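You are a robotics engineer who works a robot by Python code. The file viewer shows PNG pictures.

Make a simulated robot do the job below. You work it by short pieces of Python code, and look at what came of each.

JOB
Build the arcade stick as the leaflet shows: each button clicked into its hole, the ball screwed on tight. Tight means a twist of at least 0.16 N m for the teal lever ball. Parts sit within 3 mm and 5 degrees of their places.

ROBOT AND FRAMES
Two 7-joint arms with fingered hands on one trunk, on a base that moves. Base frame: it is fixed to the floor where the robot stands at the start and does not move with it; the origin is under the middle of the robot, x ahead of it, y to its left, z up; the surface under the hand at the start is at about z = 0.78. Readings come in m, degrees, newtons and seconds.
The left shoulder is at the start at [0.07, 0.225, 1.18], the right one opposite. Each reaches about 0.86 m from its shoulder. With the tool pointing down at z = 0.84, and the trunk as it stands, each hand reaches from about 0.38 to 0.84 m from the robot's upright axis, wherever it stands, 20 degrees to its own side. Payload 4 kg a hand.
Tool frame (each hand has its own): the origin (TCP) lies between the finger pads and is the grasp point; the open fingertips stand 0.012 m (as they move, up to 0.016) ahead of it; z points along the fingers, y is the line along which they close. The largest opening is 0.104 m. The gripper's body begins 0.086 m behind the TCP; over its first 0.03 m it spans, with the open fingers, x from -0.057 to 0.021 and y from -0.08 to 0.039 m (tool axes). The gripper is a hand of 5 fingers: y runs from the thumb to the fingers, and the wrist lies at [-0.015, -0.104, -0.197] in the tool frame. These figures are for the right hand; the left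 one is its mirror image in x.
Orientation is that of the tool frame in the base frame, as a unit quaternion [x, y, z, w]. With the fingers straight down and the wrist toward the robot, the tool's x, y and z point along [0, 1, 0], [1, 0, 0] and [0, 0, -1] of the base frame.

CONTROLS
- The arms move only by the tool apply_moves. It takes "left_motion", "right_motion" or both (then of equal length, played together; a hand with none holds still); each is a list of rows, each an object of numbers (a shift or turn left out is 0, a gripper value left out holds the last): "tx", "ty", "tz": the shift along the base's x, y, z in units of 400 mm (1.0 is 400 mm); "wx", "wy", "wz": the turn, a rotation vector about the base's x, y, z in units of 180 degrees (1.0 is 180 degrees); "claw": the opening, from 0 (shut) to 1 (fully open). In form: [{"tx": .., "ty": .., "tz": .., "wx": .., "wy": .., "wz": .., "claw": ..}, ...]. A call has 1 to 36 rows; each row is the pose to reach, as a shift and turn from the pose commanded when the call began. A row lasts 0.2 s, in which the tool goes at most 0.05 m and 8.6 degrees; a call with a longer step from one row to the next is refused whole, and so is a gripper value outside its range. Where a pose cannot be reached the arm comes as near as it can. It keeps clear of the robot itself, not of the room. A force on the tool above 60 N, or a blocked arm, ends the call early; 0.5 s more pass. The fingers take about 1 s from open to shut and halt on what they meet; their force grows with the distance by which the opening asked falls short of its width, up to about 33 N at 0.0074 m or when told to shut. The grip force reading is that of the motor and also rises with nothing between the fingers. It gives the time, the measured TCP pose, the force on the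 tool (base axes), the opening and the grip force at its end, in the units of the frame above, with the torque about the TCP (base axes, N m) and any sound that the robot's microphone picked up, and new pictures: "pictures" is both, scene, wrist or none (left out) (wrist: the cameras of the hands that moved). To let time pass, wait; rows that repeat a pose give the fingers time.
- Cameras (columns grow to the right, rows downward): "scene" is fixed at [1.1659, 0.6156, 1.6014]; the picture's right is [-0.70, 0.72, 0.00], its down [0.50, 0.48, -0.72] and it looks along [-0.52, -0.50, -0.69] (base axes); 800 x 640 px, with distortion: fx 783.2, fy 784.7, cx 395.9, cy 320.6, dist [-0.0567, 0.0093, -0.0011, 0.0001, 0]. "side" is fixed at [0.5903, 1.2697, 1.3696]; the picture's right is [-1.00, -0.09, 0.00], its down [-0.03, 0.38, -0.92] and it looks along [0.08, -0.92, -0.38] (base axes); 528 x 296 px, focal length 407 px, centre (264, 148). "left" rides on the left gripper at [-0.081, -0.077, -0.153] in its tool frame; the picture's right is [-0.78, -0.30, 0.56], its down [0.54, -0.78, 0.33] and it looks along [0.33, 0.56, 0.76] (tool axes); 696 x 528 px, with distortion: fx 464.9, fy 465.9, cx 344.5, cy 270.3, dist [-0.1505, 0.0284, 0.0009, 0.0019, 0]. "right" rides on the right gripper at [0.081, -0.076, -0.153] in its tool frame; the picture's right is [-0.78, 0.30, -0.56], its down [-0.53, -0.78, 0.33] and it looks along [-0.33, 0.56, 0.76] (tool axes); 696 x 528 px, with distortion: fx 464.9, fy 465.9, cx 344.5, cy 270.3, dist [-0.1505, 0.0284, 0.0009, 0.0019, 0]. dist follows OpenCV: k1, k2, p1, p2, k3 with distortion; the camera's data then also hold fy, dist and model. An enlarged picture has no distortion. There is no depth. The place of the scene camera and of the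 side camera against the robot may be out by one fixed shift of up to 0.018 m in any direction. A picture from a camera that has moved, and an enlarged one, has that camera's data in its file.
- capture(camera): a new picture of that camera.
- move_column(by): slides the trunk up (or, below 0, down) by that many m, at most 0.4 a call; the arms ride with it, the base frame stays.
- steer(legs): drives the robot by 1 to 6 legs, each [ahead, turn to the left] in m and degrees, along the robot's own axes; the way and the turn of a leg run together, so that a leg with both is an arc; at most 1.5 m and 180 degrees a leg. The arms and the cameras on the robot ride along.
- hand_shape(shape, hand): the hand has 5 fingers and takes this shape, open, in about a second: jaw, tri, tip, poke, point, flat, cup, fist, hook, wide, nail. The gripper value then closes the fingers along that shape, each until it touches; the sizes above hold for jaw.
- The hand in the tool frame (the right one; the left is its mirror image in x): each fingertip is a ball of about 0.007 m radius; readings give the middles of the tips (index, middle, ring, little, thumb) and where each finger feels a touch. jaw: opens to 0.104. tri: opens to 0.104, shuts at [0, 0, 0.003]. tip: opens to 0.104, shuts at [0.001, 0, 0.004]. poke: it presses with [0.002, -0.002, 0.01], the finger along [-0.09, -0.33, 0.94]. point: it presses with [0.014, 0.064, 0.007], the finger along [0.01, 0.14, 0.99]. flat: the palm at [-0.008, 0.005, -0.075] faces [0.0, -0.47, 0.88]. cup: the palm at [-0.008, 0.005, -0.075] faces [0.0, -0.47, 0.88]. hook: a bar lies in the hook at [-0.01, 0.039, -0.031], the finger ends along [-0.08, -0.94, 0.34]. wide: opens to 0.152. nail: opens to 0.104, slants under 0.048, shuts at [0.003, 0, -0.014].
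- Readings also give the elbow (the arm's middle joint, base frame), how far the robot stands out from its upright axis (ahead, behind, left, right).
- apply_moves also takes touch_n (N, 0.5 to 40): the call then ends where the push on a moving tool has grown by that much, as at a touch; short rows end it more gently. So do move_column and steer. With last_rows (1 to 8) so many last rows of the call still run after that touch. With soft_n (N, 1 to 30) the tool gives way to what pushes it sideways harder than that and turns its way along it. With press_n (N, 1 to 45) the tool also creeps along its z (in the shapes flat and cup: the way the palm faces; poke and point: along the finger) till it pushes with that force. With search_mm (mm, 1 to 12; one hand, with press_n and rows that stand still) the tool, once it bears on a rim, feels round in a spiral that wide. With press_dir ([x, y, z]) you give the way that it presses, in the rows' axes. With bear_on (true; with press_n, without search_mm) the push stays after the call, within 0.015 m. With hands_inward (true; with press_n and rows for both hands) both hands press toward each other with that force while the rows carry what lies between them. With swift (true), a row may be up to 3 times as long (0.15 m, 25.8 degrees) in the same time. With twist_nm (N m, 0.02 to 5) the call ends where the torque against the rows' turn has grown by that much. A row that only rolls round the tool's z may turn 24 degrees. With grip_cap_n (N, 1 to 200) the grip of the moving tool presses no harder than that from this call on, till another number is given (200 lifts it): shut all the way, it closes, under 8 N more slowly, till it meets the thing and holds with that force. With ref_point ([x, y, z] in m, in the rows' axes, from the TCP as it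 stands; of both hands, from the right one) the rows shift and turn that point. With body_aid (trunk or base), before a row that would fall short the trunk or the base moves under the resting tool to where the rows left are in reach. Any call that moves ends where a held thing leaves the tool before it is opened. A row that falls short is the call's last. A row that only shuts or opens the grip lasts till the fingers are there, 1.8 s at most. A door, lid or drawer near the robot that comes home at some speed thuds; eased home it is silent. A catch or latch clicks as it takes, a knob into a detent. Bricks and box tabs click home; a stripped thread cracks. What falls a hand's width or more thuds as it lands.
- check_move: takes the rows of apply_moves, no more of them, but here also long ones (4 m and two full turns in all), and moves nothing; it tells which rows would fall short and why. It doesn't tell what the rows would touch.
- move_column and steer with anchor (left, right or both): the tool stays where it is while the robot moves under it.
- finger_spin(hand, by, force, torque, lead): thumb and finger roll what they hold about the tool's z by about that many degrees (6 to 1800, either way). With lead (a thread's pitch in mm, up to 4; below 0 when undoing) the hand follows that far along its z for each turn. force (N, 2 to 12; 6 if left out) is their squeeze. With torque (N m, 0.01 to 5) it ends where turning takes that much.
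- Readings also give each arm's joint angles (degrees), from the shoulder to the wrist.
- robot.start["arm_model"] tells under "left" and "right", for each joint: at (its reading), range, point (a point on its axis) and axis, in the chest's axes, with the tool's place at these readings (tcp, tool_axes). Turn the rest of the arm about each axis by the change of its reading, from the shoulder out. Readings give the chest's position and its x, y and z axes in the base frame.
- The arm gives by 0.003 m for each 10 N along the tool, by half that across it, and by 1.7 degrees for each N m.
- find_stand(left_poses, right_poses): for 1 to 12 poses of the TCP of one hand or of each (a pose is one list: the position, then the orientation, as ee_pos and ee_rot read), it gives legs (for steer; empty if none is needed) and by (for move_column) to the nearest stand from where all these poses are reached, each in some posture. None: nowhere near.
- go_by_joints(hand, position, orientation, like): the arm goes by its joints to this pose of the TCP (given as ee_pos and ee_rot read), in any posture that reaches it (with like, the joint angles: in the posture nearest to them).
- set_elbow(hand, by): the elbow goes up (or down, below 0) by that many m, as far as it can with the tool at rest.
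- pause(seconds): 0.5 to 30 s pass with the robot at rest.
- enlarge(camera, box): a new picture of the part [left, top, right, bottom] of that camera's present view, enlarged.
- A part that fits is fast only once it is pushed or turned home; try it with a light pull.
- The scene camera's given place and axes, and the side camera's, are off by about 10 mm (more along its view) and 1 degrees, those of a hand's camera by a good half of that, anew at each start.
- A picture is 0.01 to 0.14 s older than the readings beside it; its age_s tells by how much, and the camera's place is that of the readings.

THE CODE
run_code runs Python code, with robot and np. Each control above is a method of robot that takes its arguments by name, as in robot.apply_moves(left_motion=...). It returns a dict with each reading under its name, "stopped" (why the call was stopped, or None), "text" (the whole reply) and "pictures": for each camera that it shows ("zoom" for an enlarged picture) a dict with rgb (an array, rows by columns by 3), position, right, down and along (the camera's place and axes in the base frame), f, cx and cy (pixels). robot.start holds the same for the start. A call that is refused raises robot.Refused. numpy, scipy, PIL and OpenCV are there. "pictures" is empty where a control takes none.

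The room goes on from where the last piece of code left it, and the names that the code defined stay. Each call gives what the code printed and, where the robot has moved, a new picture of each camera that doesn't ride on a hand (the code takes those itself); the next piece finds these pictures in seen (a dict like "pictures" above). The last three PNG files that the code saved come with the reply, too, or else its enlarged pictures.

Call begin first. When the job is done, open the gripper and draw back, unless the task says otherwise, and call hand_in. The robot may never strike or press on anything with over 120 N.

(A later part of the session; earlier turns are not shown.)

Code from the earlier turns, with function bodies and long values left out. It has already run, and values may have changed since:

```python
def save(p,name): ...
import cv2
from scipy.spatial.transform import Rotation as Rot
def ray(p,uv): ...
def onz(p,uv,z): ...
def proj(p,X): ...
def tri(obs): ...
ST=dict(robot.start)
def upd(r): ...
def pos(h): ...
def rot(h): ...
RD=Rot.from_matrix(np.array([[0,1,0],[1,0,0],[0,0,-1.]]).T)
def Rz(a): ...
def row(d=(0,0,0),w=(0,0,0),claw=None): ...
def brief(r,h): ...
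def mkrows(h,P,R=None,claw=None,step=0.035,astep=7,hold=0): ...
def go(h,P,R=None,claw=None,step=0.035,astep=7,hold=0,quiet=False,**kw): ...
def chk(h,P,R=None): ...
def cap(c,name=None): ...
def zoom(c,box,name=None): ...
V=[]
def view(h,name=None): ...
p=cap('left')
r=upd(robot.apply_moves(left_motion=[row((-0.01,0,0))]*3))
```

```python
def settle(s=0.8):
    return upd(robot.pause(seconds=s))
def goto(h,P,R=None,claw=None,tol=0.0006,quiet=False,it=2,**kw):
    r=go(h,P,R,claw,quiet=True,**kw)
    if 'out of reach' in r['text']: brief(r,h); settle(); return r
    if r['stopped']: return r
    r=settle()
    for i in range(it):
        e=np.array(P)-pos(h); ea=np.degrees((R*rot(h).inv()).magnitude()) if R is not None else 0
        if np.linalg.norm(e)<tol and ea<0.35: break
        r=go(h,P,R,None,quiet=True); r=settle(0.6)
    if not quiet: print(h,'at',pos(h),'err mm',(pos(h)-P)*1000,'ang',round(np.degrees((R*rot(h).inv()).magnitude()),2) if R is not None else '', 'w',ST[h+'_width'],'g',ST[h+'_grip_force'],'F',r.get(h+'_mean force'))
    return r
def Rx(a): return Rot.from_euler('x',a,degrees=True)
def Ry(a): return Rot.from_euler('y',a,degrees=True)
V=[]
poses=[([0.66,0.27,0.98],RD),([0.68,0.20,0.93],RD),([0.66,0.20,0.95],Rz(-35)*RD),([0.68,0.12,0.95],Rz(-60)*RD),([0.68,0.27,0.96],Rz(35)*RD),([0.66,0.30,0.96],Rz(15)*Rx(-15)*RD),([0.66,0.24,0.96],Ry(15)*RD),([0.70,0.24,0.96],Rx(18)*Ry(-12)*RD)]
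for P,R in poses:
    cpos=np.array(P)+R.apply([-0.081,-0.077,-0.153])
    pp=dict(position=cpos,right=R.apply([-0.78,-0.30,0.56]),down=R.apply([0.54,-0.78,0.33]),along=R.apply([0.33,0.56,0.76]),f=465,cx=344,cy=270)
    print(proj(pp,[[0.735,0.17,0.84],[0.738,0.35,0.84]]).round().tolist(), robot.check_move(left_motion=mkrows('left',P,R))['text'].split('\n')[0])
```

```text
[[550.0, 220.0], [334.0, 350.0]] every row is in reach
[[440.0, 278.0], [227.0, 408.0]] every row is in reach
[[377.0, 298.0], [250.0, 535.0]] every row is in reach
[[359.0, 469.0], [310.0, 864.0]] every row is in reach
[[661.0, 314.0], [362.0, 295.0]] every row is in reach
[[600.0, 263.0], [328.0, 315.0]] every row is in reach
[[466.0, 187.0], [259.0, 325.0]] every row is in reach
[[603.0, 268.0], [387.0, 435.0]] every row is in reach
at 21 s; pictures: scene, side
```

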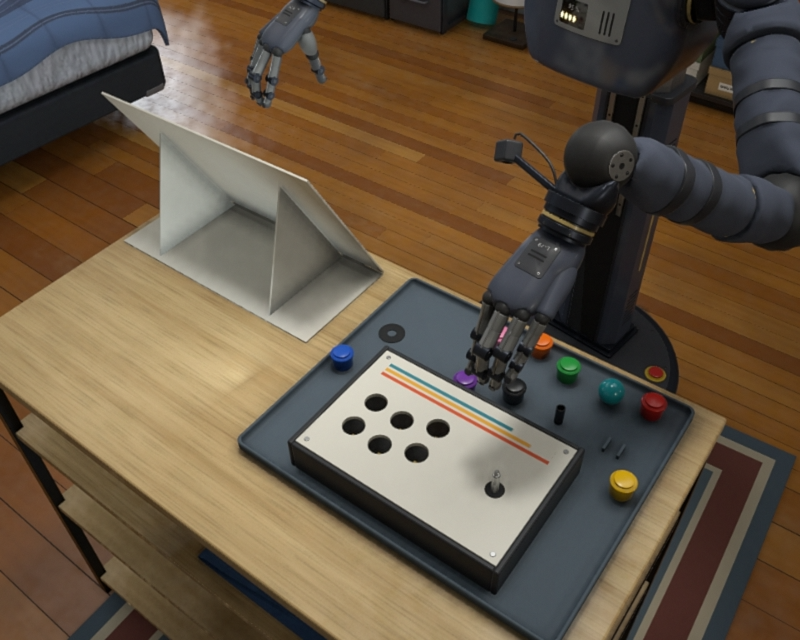

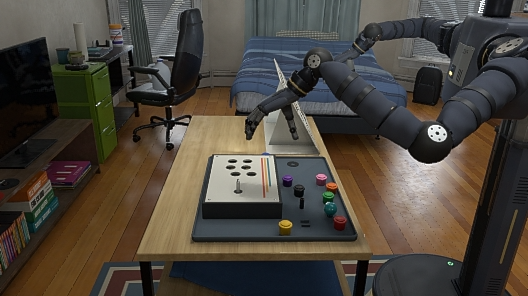

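```python
poses=[([0.66,0.27,0.98],RD),([0.68,0.20,0.93],RD),([0.66,0.20,0.95],Rz(-35)*RD),([0.64,0.15,0.96],Rz(-55)*RD),([0.66,0.24,0.96],Ry(15)*RD),([0.68,0.22,0.96],Rz(35)*RD),([0.66,0.29,0.96],Rz(15)*Rx(-15)*RD),([0.69,0.23,0.96],Rx(18)*Ry(-12)*RD)]
for P,R in poses:
    goto('left',P,R,it=0); view('left')
def sheet(ps,name,cols=3,s=0.66):
    ims=[cv2.resize(p['rgb'] if isinstance(p,dict) else p,None,fx=s,fy=s,interpolation=cv2.INTER_AREA) for p in ps]
    H=max(i.shape[0] for i in ims);W=max(i.shape[1] for i in ims)
    rows=(len(ims)+cols-1)//cols
    o=np.zeros((rows*H,cols*W,3),np.uint8)
    for k,i in enumerate(ims): o[k//cols*H:k//cols*H+i.shape[0],k%cols*W:k%cols*W+i.shape[1]]=i
    save(o,name)
sheet(V,'s.png')
```

```text
left at [0.6595 0.2714 0.98  ] err mm [-0.5  1.4  0. ] ang 0.49 w 0.1035 g 0.1 F [-0.07, 0.27, 0.13]
view 0
left at [0.6807 0.2006 0.9266] err mm [ 0.7  0.6 -3.4] ang 0.0 w 0.1035 g 0.1 F [-0.31, 0.12, -0.02]
view 1
left at [0.6618 0.1994 0.9531] err mm [ 1.8 -0.6  3.1] ang 0.38 w 0.1035 g 0.0 F [-0.02, -0.11, 0.01]
view 2
left at [0.6399 0.1499 0.9614] err mm [-0.1 -0.1  1.4] ang 0.37 w 0.1035 g 0.1 F [0.05, 0.01, 0.07]
view 3
left at [0.6575 0.2411 0.9574] err mm [-2.5  1.1 -2.6] ang 0.17 w 0.1035 g 0.0 F [0.09, -0.07, 0.0]
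view 4
left at [0.6813 0.2184 0.9617] err mm [ 1.3 -1.6  1.7] ang 0.18 w 0.1035 g 0.1 F [0.38, 0.1, 0.27]
view 5
left at [0.6617 0.2902 0.9578] err mm [ 1.7  0.2 -2.2] ang 0.26 w 0.1035 g 0.0 F [0.11, 0.22, 0.02]
view 6
left at [0.6884 0.2296 0.9622] err mm [-1.6 -0.4  2.2] ang 0.22 w 0.1035 g 0.1 F [-0.22, -0.07, -0.15]
view 7
at 39 s; pictures: scene, side, s.png
```

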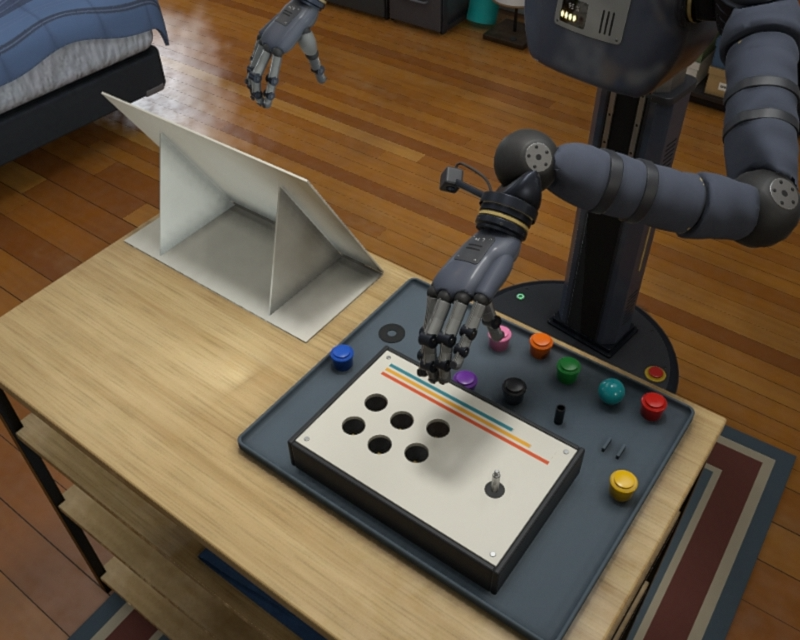

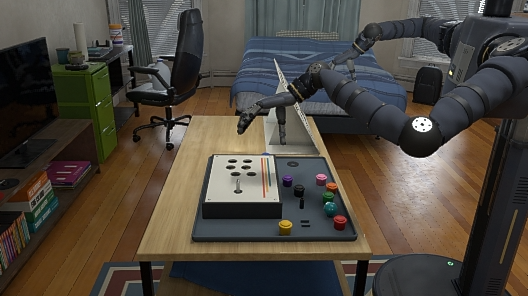

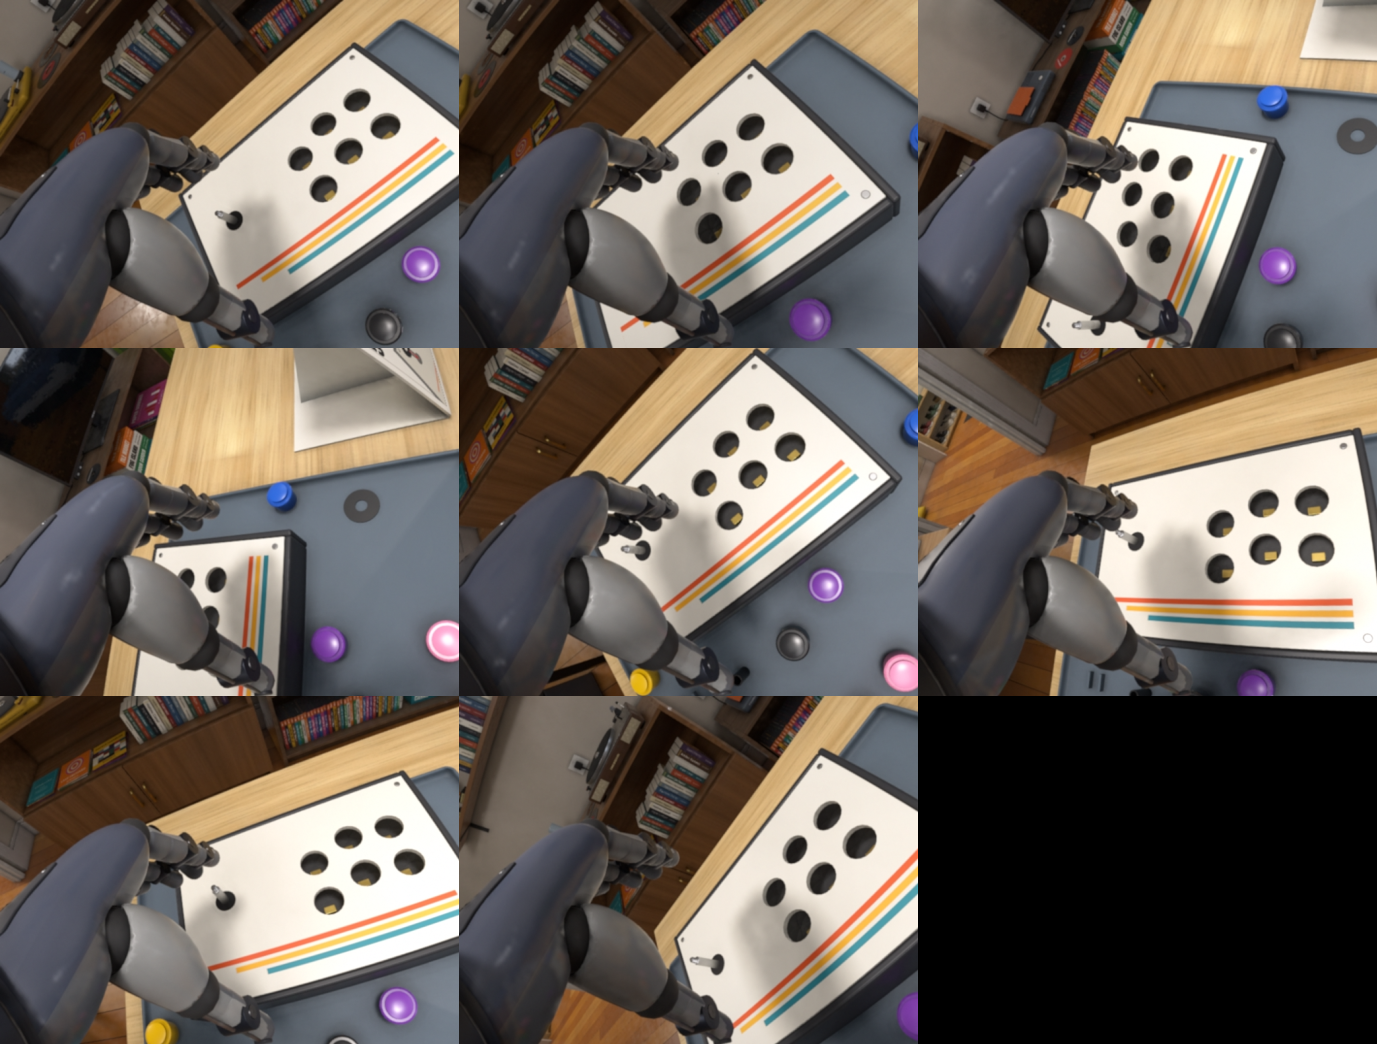

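```python
from scipy.ndimage import map_coordinates, gaussian_filter
from scipy.optimize import least_squares
# initial holes
p=V[0]
uv0=dict(green=(455,240),purple=(490,188),yellow=(540,151),orange=(490,285),blue=(527,229),red=(583,190))
uv5=dict(green=((1220-918)/.66,(524-348)/.66),purple=((1263-918)/.66,(503-348)/.66),yellow=((1311-918)/.66,(500-348)/.66),orange=((1220-918)/.66,(568-348)/.66),blue=((1265-918)/.66,(549-348)/.66),red=((1316-918)/.66,(549-348)/.66))
uv2=dict(green=((1127-918)/.66,234/.66),purple=((1132-918)/.66,194/.66),yellow=((1149-918)/.66,160/.66),orange=((1159-918)/.66,248/.66),blue=((1163-918)/.66,205/.66),red=((1181-918)/.66,168/.66))
H0={}
for k in uv0:
    X,e=tri([(V[0],uv0[k]),(V[5],uv5[k]),(V[2],uv2[k])]); H0[k]=X; print(k,X,np.round(e,4))
def rays(p,uvs):
    uvs=np.asarray(uvs,float).reshape(-1,1,2); fy=p.get('fy',p['f'])
    K=np.array([[p['f'],0,p['cx']],[0,fy,p['cy']],[0,0,1.]])
    d=np.array(p['dist'],float) if 'dist' in p else np.zeros(5)
    xy=cv2.undistortPointsIter(uvs,K,d,None,None,(3,50,1e-9))[:,0]
    return np.c_[xy,np.ones(len(xy))]
def hole_edges(p,C,r=0.015):
    g=p['rgb'].astype(float).mean(2)
    c=proj(p,C)[0]
    if not(20<c[0]<676 and 20<c[1]<508): return None
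    # blob
    m=(g<110).astype(np.uint8)
    n,lab,st,cen=cv2.connectedComponentsWithStats(m)
    best=None
    for i in range(1,n):
        if 300<st[i,4]<3500 and np.linalg.norm(cen[i]-c)<16: best=i
    if best is None: return None
    cs,_=cv2.findContours((lab==best).astype(np.uint8),cv2.RETR_EXTERNAL,cv2.CHAIN_APPROX_NONE)
    (cx,cy),(a,b),ang=cv2.fitEllipse(cv2.convexHull(cs[0]))
    pts=[]
    for t in np.linspace(0,2*np.pi,48,endpoint=False):
        A=np.radians(ang); e=np.array([a/2*np.cos(t),b/2*np.sin(t)]); e=np.array([[np.cos(A),-np.sin(A)],[np.sin(A),np.cos(A)]])@e
        L=np.linalg.norm(e);u=e/L
        s=np.arange(L+8,L-5,-0.2)
        pr=map_coordinates(g,[cy+u[1]*s,cx+u[0]*s],order=3)
        w=np.median(pr[:8])
        if w<140: continue
        gr=np.gradient(pr)
        i0=np.argmax(pr<0.85*w)
        if i0==0: continue
        j=i0
        while j<len(s)-2 and gr[j+1]<gr[j]: j+=1
        while j>1 and gr[j-1]<gr[j]: j-=1
        pts.append([cx+u[0]*s[j],cy+u[1]*s[j]])
    return np.array(pts)
E=[]
for vi,p in enumerate(V):
    for hi,k in enumerate(H0):
        e=hole_edges(p,H0[k])
        if e is not None and len(e)>30: E.append((vi,hi,e,rays(p,e)))
print(len(E),[(a,b) for a,b,_,_ in E])
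def camR(p):
    M=np.array([p['right'],p['down'],p['along']]).T
    U,_,Vt=np.linalg.svd(M); return U@Vt
def corr(p,c):
    M=camR(p); q=dict(p); q['position']=np.array(p['position'])+M@c[:3]
    M2=M@Rot.from_rotvec(c[3:6]).as_matrix(); q['right'],q['down'],q['along']=M2.T; q['corrected']=True; return q
def back(q,rs,z):
    d=rs@np.array([q['right'],q['down'],q['along']]); o=q['position']
    return o+d*((z-o[2])/d[:,2])[:,None]
def res(x):
    out=[]
    Q=[corr(p,x[:6]) for p in V]
    for vi,hi,e,rs in E:
        X=back(Q[vi],rs,x[6]); out.append((np.linalg.norm(X[:,:2]-x[8+2*hi:10+2*hi],axis=1)-x[7])*1000)
    out.append(x[:3]/0.006*0.5); out.append(x[3:6]/0.01*0.5)
    return np.concatenate(out)
x0=np.r_[np.zeros(6),0.84,0.015,np.concatenate([H0[k][:2] for k in H0])]
s=least_squares(res,x0,loss='soft_l1',f_scale=0.3,x_scale=0.001)
print(s.x[:3]*1000,np.degrees(s.x[3:6]),s.x[6:8]); print(s.x[8:].reshape(-1,2)); print('rms',np.sqrt(np.mean(res(s.x)**2)))
def fitcirc(X):
    A=np.c_[2*X[:,:2],np.ones(len(X))]; b=(X[:,:2]**2).sum(1); c=np.linalg.lstsq(A,b,rcond=None)[0]; return c[:2],np.sqrt(c[2]+c[0]**2+c[1]**2)
for vi in range(len(V)):
    d=[np.r_[fitcirc(back(corr(V[vi],s.x[:6]),rs,s.x[6]))[0]-s.x[8+2*hi:10+2*hi]] for v,hi,e,rs in E if v==vi]
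    if d: print(vi,np.mean(d,0)*1000,np.std(d,0)*1000)
```

```text
green [0.7613 0.2254 0.8448] [0.0006 0.0004 0.0005]
purple [0.7824 0.185  0.8442] [0.0007 0.0002 0.0006]
yellow [0.7838 0.1421 0.8449] [0.0006 0.0001 0.0007]
orange [0.7178 0.2195 0.8432] [0.001  0.0003 0.0008]
blue [0.7386 0.1796 0.8427] [0.0009 0.0004 0.0007]
red [0.7401 0.1363 0.8433] [0.0006 0.     0.0006]
43 [(0, 0), (0, 1), (0, 2), (0, 3), (0, 4), (0, 5), (1, 0), (1, 1), (1, 2), (1, 3), (1, 4), (1, 5), (2, 0), (2, 1), (2, 2), (2, 3), (2, 4), (2, 5), (3, 5), (4, 0), (4, 1), (4, 2), (4, 3), (4, 4), (4, 5), (5, 0), (5, 1), (5, 2), (5, 3), (5, 4), (5, 5), (6, 0), (6, 1), (6, 2), (6, 3), (6, 4), (6, 5), (7, 0), (7, 1), (7, 2), (7, 3), (7, 4), (7, 5)]
[ 1.9615 -7.006  -5.9043] [-0.9029 -0.2071  0.043 ] [0.8406 0.0147]
[[0.7655 0.2253]
 [0.787  0.1836]
 [0.7886 0.1394]
 [0.7198 0.2192]
 [0.7414 0.1775]
 [0.7429 0.1333]]
rms 0.48206834796025216
0 [-0.6754 -0.9329] [0.058  0.1088]
1 [-0.4216  0.1461] [0.0431 0.119 ]
2 [0.2113 0.0132] [0.1708 0.1319]
3 [-2.52   -0.3496] [0. 0.]
4 [0.1356 0.0187] [0.1414 0.0915]
5 [ 0.1987 -0.0779] [0.1489 0.0394]
6 [0.0017 0.241 ] [0.0962 0.1189]
7 [0.1725 0.1691] [0.1003 0.0714]
at 39 s; pictures: none, as the robot has not moved
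```

```python
CL=s.x[:6].copy(); ZP=s.x[6]; HOLE={k:np.r_[s.x[8+2*i:10+2*i],ZP] for i,k in enumerate(H0)}
Za=zoom('side',[270,165,358,240],'z1.png')
Zb=zoom('side',[205,160,293,210],'z2.png')
Zc=zoom('scene',[540,340,673,447],'z3.png')
```

```text
at 39 s; pictures: z1.png, z2.png, z3.png
```

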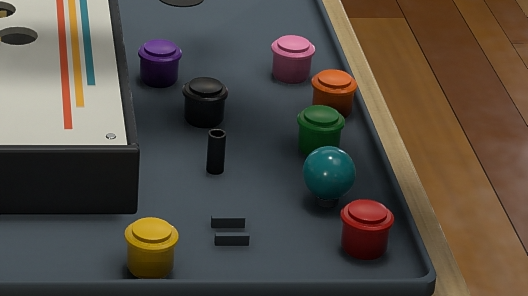

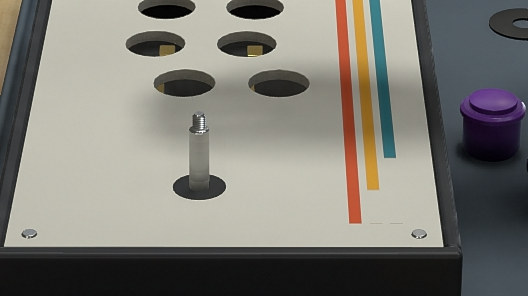

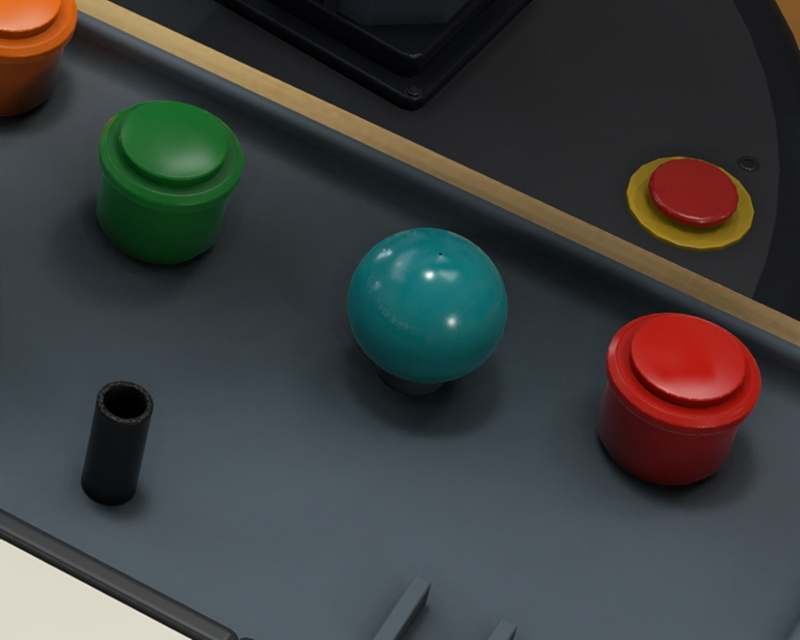

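```python
n0=len(V)
for P,R in [([0.56,0.16,0.95],RD),([0.47,0.27,0.93],RD),([0.46,0.39,0.92],RD),([0.55,0.41,0.93],Rz(25)*RD),([0.50,0.44,0.94],Rz(-20)*RD),([0.58,0.47,0.93],RD)]:
    goto('left',P,R,it=0); view('left')
sheet(V[n0:n0+2],'s1.png',cols=2,s=1);sheet(V[n0+2:n0+4],'s2.png',cols=2,s=1);sheet(V[n0+4:],'s3.png',cols=2,s=1)
```

```text
left at [0.5606 0.1601 0.9504] err mm [0.6 0.1 0.4] ang 0.28 w 0.1035 g 0.1 F [0.2, 0.38, 0.04]
view 8
left at [0.4691 0.2713 0.9285] err mm [-0.9  1.3 -1.5] ang 0.2 w 0.1035 g 0.2 F [0.09, -0.03, 0.17]
view 9
left at [0.4593 0.3903 0.9215] err mm [-0.7  0.3  1.5] ang 0.23 w 0.1035 g 0.1 F [-0.55, 0.13, -0.01]
view 10
left at [0.5509 0.4094 0.9296] err mm [ 0.9 -0.6 -0.4] ang 0.22 w 0.1035 g 0.0 F [-0.19, 0.31, -0.33]
view 11
left at [0.5012 0.4394 0.9394] err mm [ 1.2 -0.6 -0.6] ang 0.26 w 0.1035 g 0.0 F [-0.36, 0.2, -0.2]
view 12
left at [0.5774 0.4689 0.9296] err mm [-2.6 -1.1 -0.4] ang 0.23 w 0.1035 g 0.1 F [0.12, 0.03, -0.01]
view 13
at 52 s; pictures: scene, side, s1.png, s2.png, s3.png
```

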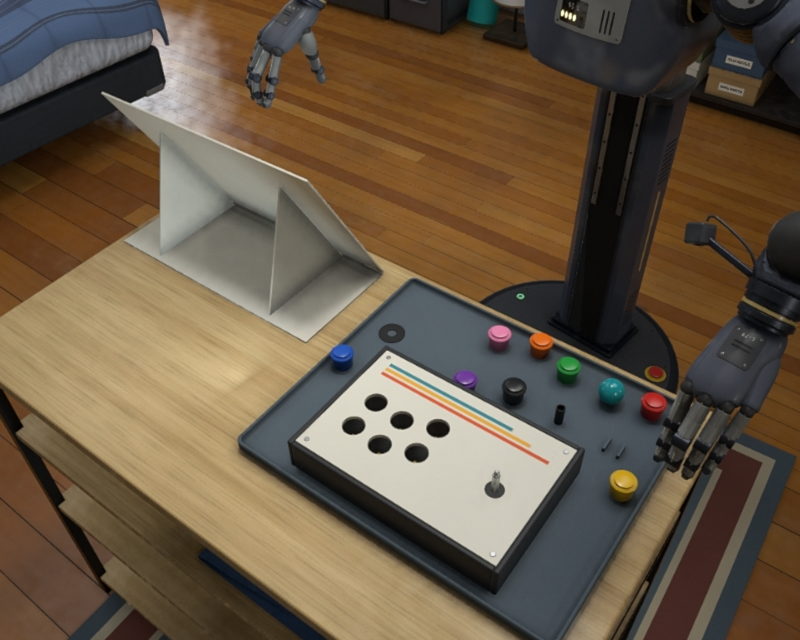

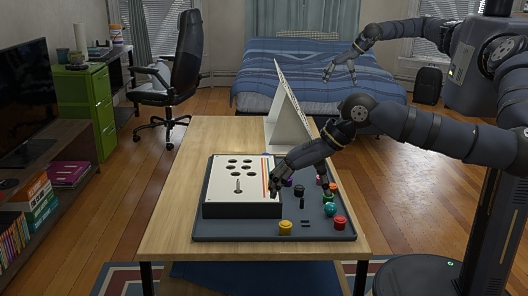

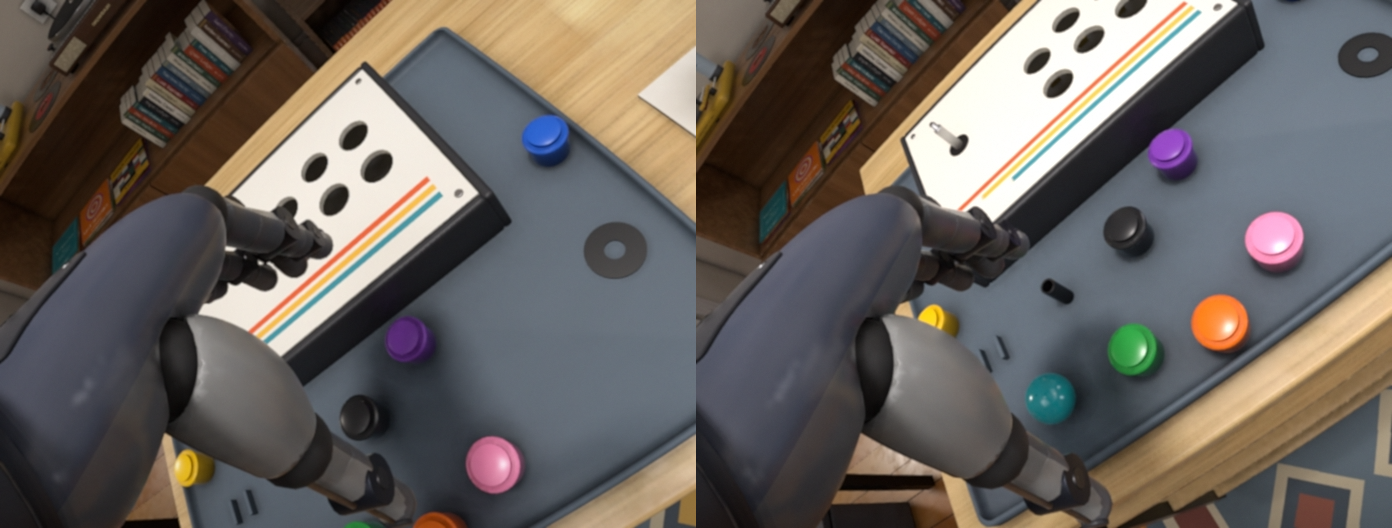

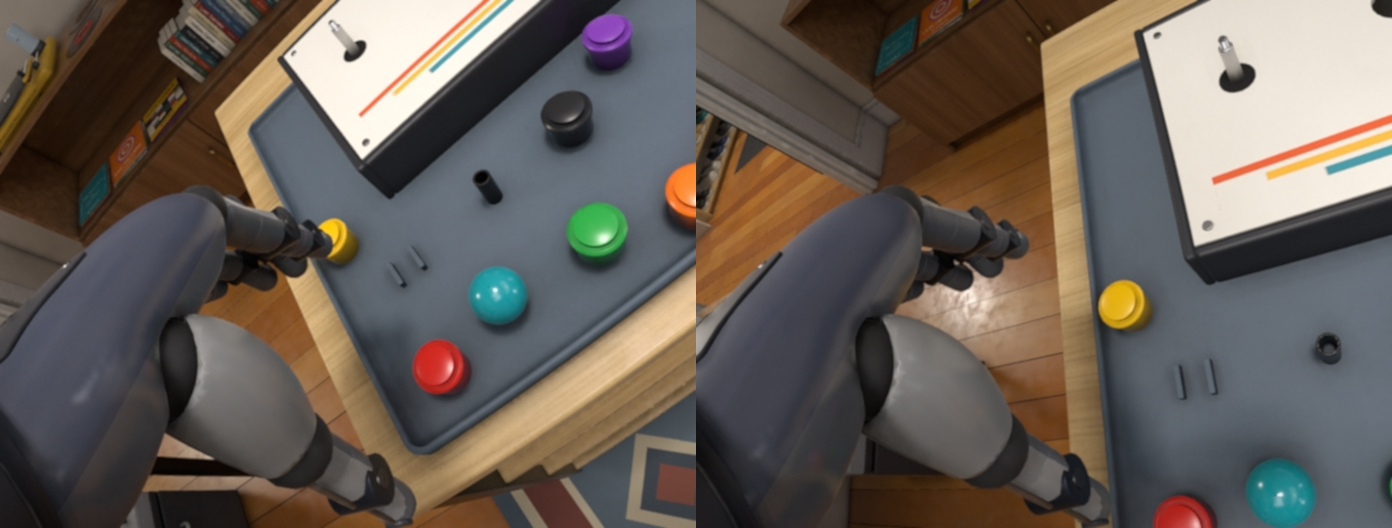

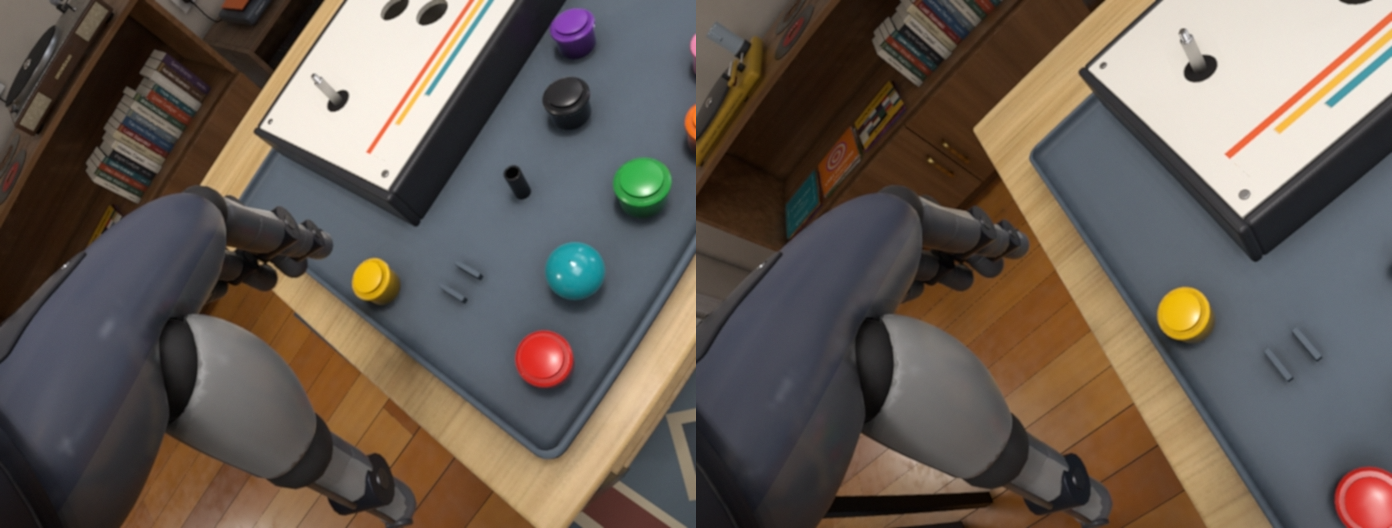

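```python
Q=[corr(p,CL) for p in V]
ob=dict(green=[(9,(1134-696,348)),(10,(598,226)),(12,(643,179))],
purple=[(8,(408,337)),(9,(1171-696,147)),(10,(609,30)),(12,(574,21))],
yellow=[(11,(1121-696,301)),(12,(371,277)),(13,(1183-696,310))],
orange=[(9,(1221-696,321))],
blue=[(8,(545,132)),(2,((1272-918)/.66,97/.66)),(3,(280/.66,(491-348)/.66))],
red=[(10,(437,366)),(12,(544,358))],
ball=[(9,(1051-696,398)),(10,(498,295)),(11,(1280-696,493)),(12,(575,270))],
sleeve=[(9,(1049-696,286)),(10,(482,177)),(11,(1328-696,345)),(12,(512,173))],
washer=[(8,(615,250)),(9,(1367-696,54)),(2,((1357-918)/.66,135/.66)),(3,(361/.66,(506-348)/.66))],
black=[(9,(1125-696,224)),(10,(567,108)),(12,(567,93))],pink=[(8,(495,464)),(9,(1275-696,236))],
lever=[(10,(333,23)),(11,(1223-696,40)),(12,(315,77)),(13,(1183-696,32))])
P0={}
for k,o in ob.items():
    if len(o)>1:
        X,e=tri([(Q[i],uv) for i,uv in o]); print(k,X,np.round(e,4))
    else: X=onz(Q[o[0][0]],o[0][1],0.812); print(k,X)
    P0[k]=X
HUE=dict(green=(45,80),purple=(128,150),yellow=(17,32),orange=(5,17),blue=(103,122),red=(172,4),ball=(83,99))
def cmask(p,k,smin=130):
    h=cv2.cvtColor(p['rgb'],cv2.COLOR_RGB2HSV); lo,hi=HUE[k]
    hm=((h[...,0]>=lo)&(h[...,0]<=hi)) if lo<hi else ((h[...,0]>=lo)|(h[...,0]<=hi))
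    return (hm&(h[...,1]>smin)&(h[...,2]>25)).astype(np.uint8)
def blob(p,k,X,smin=130,rmax=0.026):
    c=proj(p,X)[0]; H,W=p['rgb'].shape[:2]
    if not(0<c[0]<W and 0<c[1]<H): return None
    R=rmax*p['f']/np.dot(X-p['position'],p['along'])
    m=cmask(p,k,smin); yy,xx=np.mgrid[:H,:W]; m[(xx-c[0])**2+(yy-c[1])**2>R*R]=0
    m=cv2.morphologyEx(m,cv2.MORPH_OPEN,np.ones((3,3)))
    n,lab,st,cen=cv2.connectedComponentsWithStats(m)
    if n<2: return None
    i=1+np.argmax(st[1:,4]); 
    if st[i,4]<200 or st[i,0]<=1 or st[i,1]<=1 or st[i,0]+st[i,2]>=W-1 or st[i,1]+st[i,3]>=H-1: return None
    ys,xs=np.nonzero(lab==i); return cv2.convexHull(np.c_[xs,ys].astype(np.int32))[:,0].astype(float)
TH=np.linspace(0,2*np.pi,24,endpoint=False); DIRS=np.c_[np.cos(TH),np.sin(TH)]
def supp(pts): return (pts@DIRS.T).max(0)
def ring(c,r,z,n=48):
    t=np.linspace(0,2*np.pi,n,endpoint=False); return np.c_[c[0]+r*np.cos(t),c[1]+r*np.sin(t),np.full(n,z)]
B=[]
use=dict(green=[9,10,12],purple=[0,2,3,4,6,8,9,10,12],yellow=[11,12,13],orange=[9],blue=[2,3,8],red=[10,12])
for k in use:
    for i in use[k]:
        b=blob(Q[i],k,P0[k]-[0,0,0.01])
        if b is not None: B.append((k,i,supp(b)+0.5))
names=list(use)
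def bmodel(c,d):
    z0,rb,zf,rf=d
    return np.r_[ring(c,rb,z0),ring(c,rf,zf),ring(c,rf,zf-0.002),ring(c,0.012,zf+0.004)]
def resb(x):
    return np.concatenate([supp(proj(Q[i],bmodel(x[4+2*names.index(k):][:2],x[:4])))-sp for k,i,sp in B])
sb=least_squares(resb,np.r_[0.785,0.0145,0.808,0.0165,np.concatenate([P0[k][:2] for k in names])],loss='soft_l1',x_scale=0.001)
print(sb.x[:4]); BTN={k:sb.x[4+2*i:6+2*i] for i,k in enumerate(names)}; print(BTN)
print([(k,i,round(float(np.sqrt(np.mean(r_**2))),1)) for (k,i,_),r_ in zip(B,resb(sb.x).reshape(len(B),-1))])
```

```text
green [0.4994 0.2631 0.8137] [0.0004 0.001  0.0007]
purple [0.6144 0.1751 0.8148] [0.0007 0.0007 0.0012 0.0007]
yellow [0.6123 0.4236 0.8135] [0.0018 0.0017 0.0008]
orange [0.4875 0.207  0.812 ]
blue [0.6913 0.0183 0.8192] [0.0005 0.0022 0.0027]
red [0.474  0.3845 0.819 ] [0.0004 0.0004]
ball [0.4971 0.333  0.8113] [0.0004 0.0002 0.0014 0.0014]
sleeve [0.5724 0.3025 0.8162] [0.0005 0.0001 0.0012 0.001 ]
washer [0.6017 0.0266 0.7926] [0.0008 0.0008 0.0016 0.0015]
black [0.5814 0.2313 0.8135] [0.0013 0.0011 0.0014]
pink [0.5133 0.1541 0.8178] [0.0006 0.0006]
lever [0.7438 0.3268 0.8742] [0.0009 0.0011 0.001  0.0013]
[0.7925 0.0132 0.8165 0.0151]
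{'green': array([0.4998, 0.2651]), 'purple': array([0.6152, 0.1776]), 'yellow': array([0.6115, 0.4251]), 'orange': array([0.4878, 0.2086]), 'blue': array([0.6943, 0.0185]), 'red': array([0.4762, 0.3863])}
[('green', 9, 2.1), ('green', 10, 1.9), ('green', 12, 1.6), ('purple', 0, 7.8), ('purple', 2, 6.6), ('purple', 3, 3.0), ('purple', 4, 9.4), ('purple', 6, 7.3), ('purple', 8, 1.1), ('purple', 9, 2.2), ('purple', 10, 2.1), ('purple', 12, 1.3), ('yellow', 11, 2.2), ('yellow', 12, 1.8), ('yellow', 13, 2.2), ('orange', 9, 2.0), ('blue', 2, 1.8), ('blue', 3, 1.6), ('blue', 8, 1.3), ('red', 10, 1.7), ('red', 12, 2.8)]
at 52 s; pictures: none, as the robot has not moved
```

```python
ims=[]
for sh in ['tri','tip','nail']:
    r=upd(robot.hand_shape(shape=sh,hand='left'))
    for w in [0.05,0.032,0.012]:
        r=upd(robot.apply_moves(left_motion=[row(claw=w/0.104)]*3)); print(sh,w,r['left_width'],r['left_fingertips'])
        if w==0.032: ims.append(cap('left')); ims.append(zoom('side',[230,110,380,225]))
sheet(ims,'s.png',cols=2,s=0.8)
```

```text
tri 0.05 0.0483 [[-0.0087, 0.0317, 0.004], [0.0093, 0.0312, 0.0041], [0.0251, -0.0068, -0.056], [0.0357, -0.0083, -0.0617], [0.0001, -0.0326, 0.003]]
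tri 0.032 0.0305 [[-0.008, 0.0229, 0.0039], [0.0095, 0.0228, 0.0039], [0.0251, -0.0068, -0.056], [0.0377, -0.0077, -0.0619], [-0.0006, -0.0241, 0.0035]]
tri 0.012 0.0108 [[-0.008, 0.0129, 0.0043], [0.0098, 0.0128, 0.0044], [0.0251, -0.0068, -0.056], [0.0377, -0.0077, -0.0619], [0.0, -0.0138, 0.0028]]
tip 0.05 0.0483 [[0.0002, 0.0313, 0.0046], [0.0089, -0.0042, -0.0463], [0.0251, -0.0068, -0.056], [0.0354, -0.0083, -0.0616], [-0.0002, -0.0328, 0.0037]]
tip 0.032 0.0317 [[0.0003, 0.023, 0.0047], [0.0089, -0.0042, -0.0463], [0.0251, -0.0068, -0.056], [0.0363, -0.0075, -0.0611], [0.0003, -0.0243, 0.0031]]
tip 0.012 0.0117 [[-0.0012, 0.0117, 0.0048], [0.0089, -0.0042, -0.0463], [0.0253, -0.0068, -0.0563], [0.0368, -0.0077, -0.062], [-0.0003, -0.013, 0.0029]]
nail 0.05 0.0499 [[-0.001, 0.0317, -0.0125], [0.0089, -0.0042, -0.0463], [0.0253, -0.0068, -0.0563], [0.0353, -0.0078, -0.062], [-0.0009, -0.0333, -0.0129]]
nail 0.032 0.0323 [[-0.0012, 0.0225, -0.0143], [0.0089, -0.0042, -0.0463], [0.0245, -0.0068, -0.054], [0.0361, -0.0085, -0.0611], [-0.0016, -0.0245, -0.0149]]
nail 0.012 0.0126 [[-0.0033, 0.0129, -0.0138], [0.0089, -0.0042, -0.0463], [0.0251, -0.0067, -0.0561], [0.0366, -0.0083, -0.0627], [-0.0036, -0.014, -0.0145]]
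at 69 s; pictures: scene, side, s.png
```

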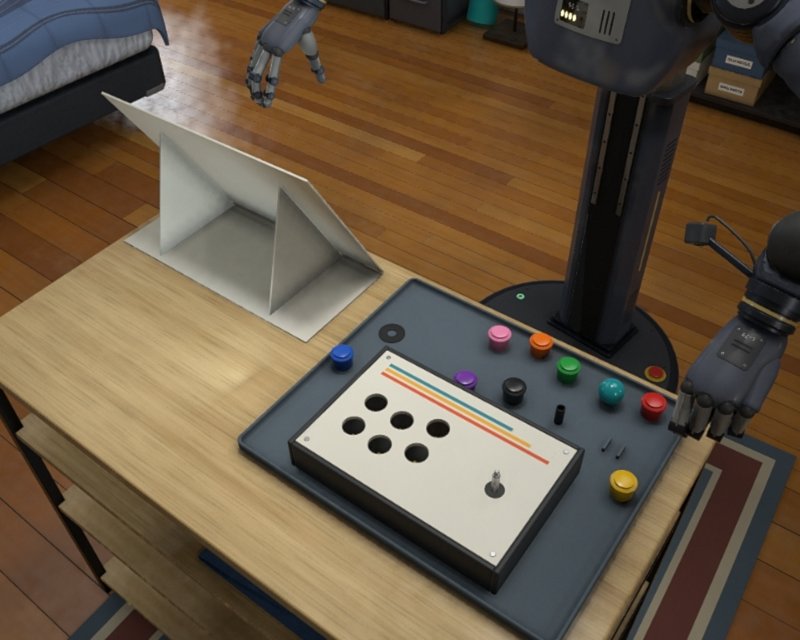

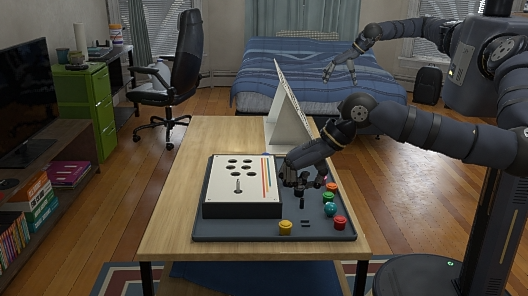

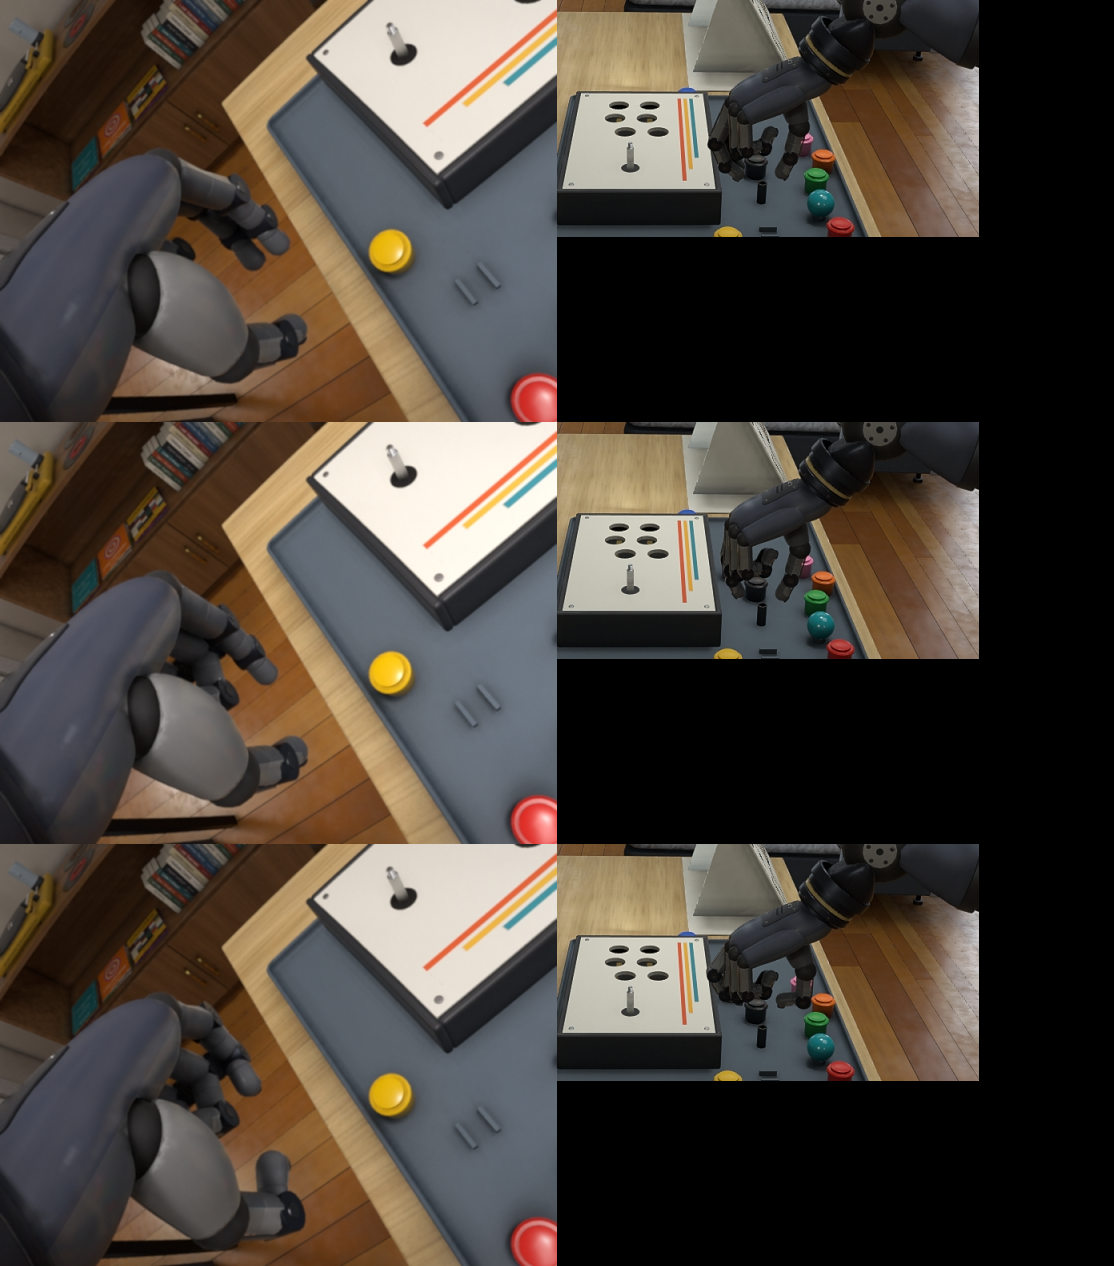

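```python
r=upd(robot.hand_shape(shape='tri',hand='left'))
go('left',[0.56,0.40,0.95],RD,claw=0.2,quiet=True)
goto('left',[0.535,0.08,0.93],RD,it=0)
goto('left',[0.535,0.08,0.82],RD,it=1)
def touch(h,dz,n=2.0,step=0.002,**kw):
    k=int(np.ceil(abs(dz)/step)); rows=[row((0,0,dz*(i+1)/k)) for i in range(k)]
    r=upd(robot.apply_moves(**{h+'_motion':rows},touch_n=n,**kw)); brief(r,h); return r
r=touch('left',-0.035); r=settle(); brief(r,'left'); print(r['left_fingertips'])
pt=cap('left','l.png')
go('left',pos('left')+[0,0,0.11],RD,quiet=True)
goto('left',[0.69,0.25,0.93],RD,it=0)
goto('left',[0.69,0.25,0.87],RD,it=1)
r=touch('left',-0.03); r=settle(); brief(r,'left'); print(r['left_fingertips'])
pt2=cap('left','l2.png')
go('left',pos('left')+[0,0,0.08],RD,quiet=True)
```

```text
left at [0.5335 0.0805 0.9293] err mm [-1.5  0.5 -0.7] ang 0.54 w 0.0195 g 0.1 F [-0.02, -0.04, -0.3]
left at [0.5339 0.0807 0.8202] err mm [-1.1  0.7  0.2] ang 0.2 w 0.0195 g 0.0 F [-0.1, -0.35, -0.17]
left t 80.2 stop: stopped in row 13 (left hand): the force on the tool changed by as much as was asked; the commanded pose now lies on the row's line, as far along as the tool got pos [0.5365, 0.0826, 0.8027] rot [0.706, 0.708, 0.001, 0.0] F [-0.2, 0.6, -0.7] M [-0.01, 0.04, -0.01] w 0.0195 g 0.1
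    left joints allow a turn about the tool's z of: [210.0, -60.0] | stopped in row 13 (left hand): the force on the tool changed by as much as was asked; the commanded pose now lies on the row's line, as far along as the tool got
left t 81.0 stop: None pos [0.5359, 0.0819, 0.803] rot [0.706, 0.708, 0.001, 0.0] F [-1.1, 0.2, 0.3] M [0.01, 0.03, 0.01] w 0.0195 g 0.0
    left_mean force: [-0.07, -0.01, -0.16] | right_mean force: [0.0, -0.3, 0.12]
[[-0.0078, 0.0179, 0.0041], [0.0087, 0.0173, 0.0041], [0.0241, -0.006, -0.0552], [0.0376, -0.0076, -0.0623], [0.0004, -0.018, 0.003]]
left at [0.6907 0.2542 0.9313] err mm [0.7 4.2 1.3] ang 0.14 w 0.0195 g 0.0 F [-0.06, -0.03, 0.21]
left at [0.6908 0.2496 0.8713] err mm [ 0.8 -0.4  1.3] ang 0.4 w 0.0195 g 0.1 F [-0.22, -0.33, 0.12]
left t 90.4 stop: stopped in row 12 (left hand): the force on the tool changed by as much as was asked; the commanded pose now lies on the row's line, as far along as the tool got pos [0.6878, 0.2484, 0.8559] rot [0.706, 0.708, -0.001, -0.003] F [0.7, 0.5, -0.9] M [-0.02, -0.01, 0.05] w 0.0196 g 0.1
    left joints allow a turn about the tool's z of: [80.0, -100.0] | stopped in row 12 (left hand): the force on the tool changed by as much as was asked; the commanded pose now lies on the row's line, as far along as the tool got
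left t 91.2 stop: None pos [0.6879, 0.2485, 0.8558] rot [0.706, 0.708, -0.001, -0.003] F [-0.3, -0.5, -0.8] M [-0.03, -0.01, -0.01] w 0.0196 g 0.1
    left_mean force: [0.2, -0.01, -0.15] | right_mean force: [0.13, -0.3, 0.0]
[[-0.0078, 0.0179, 0.0041], [0.0087, 0.0173, 0.0041], [0.0241, -0.006, -0.0552], [0.0376, -0.0076, -0.0623], [0.0004, -0.018, 0.003]]
at 92 s; pictures: scene, side, l.png, l2.png
```

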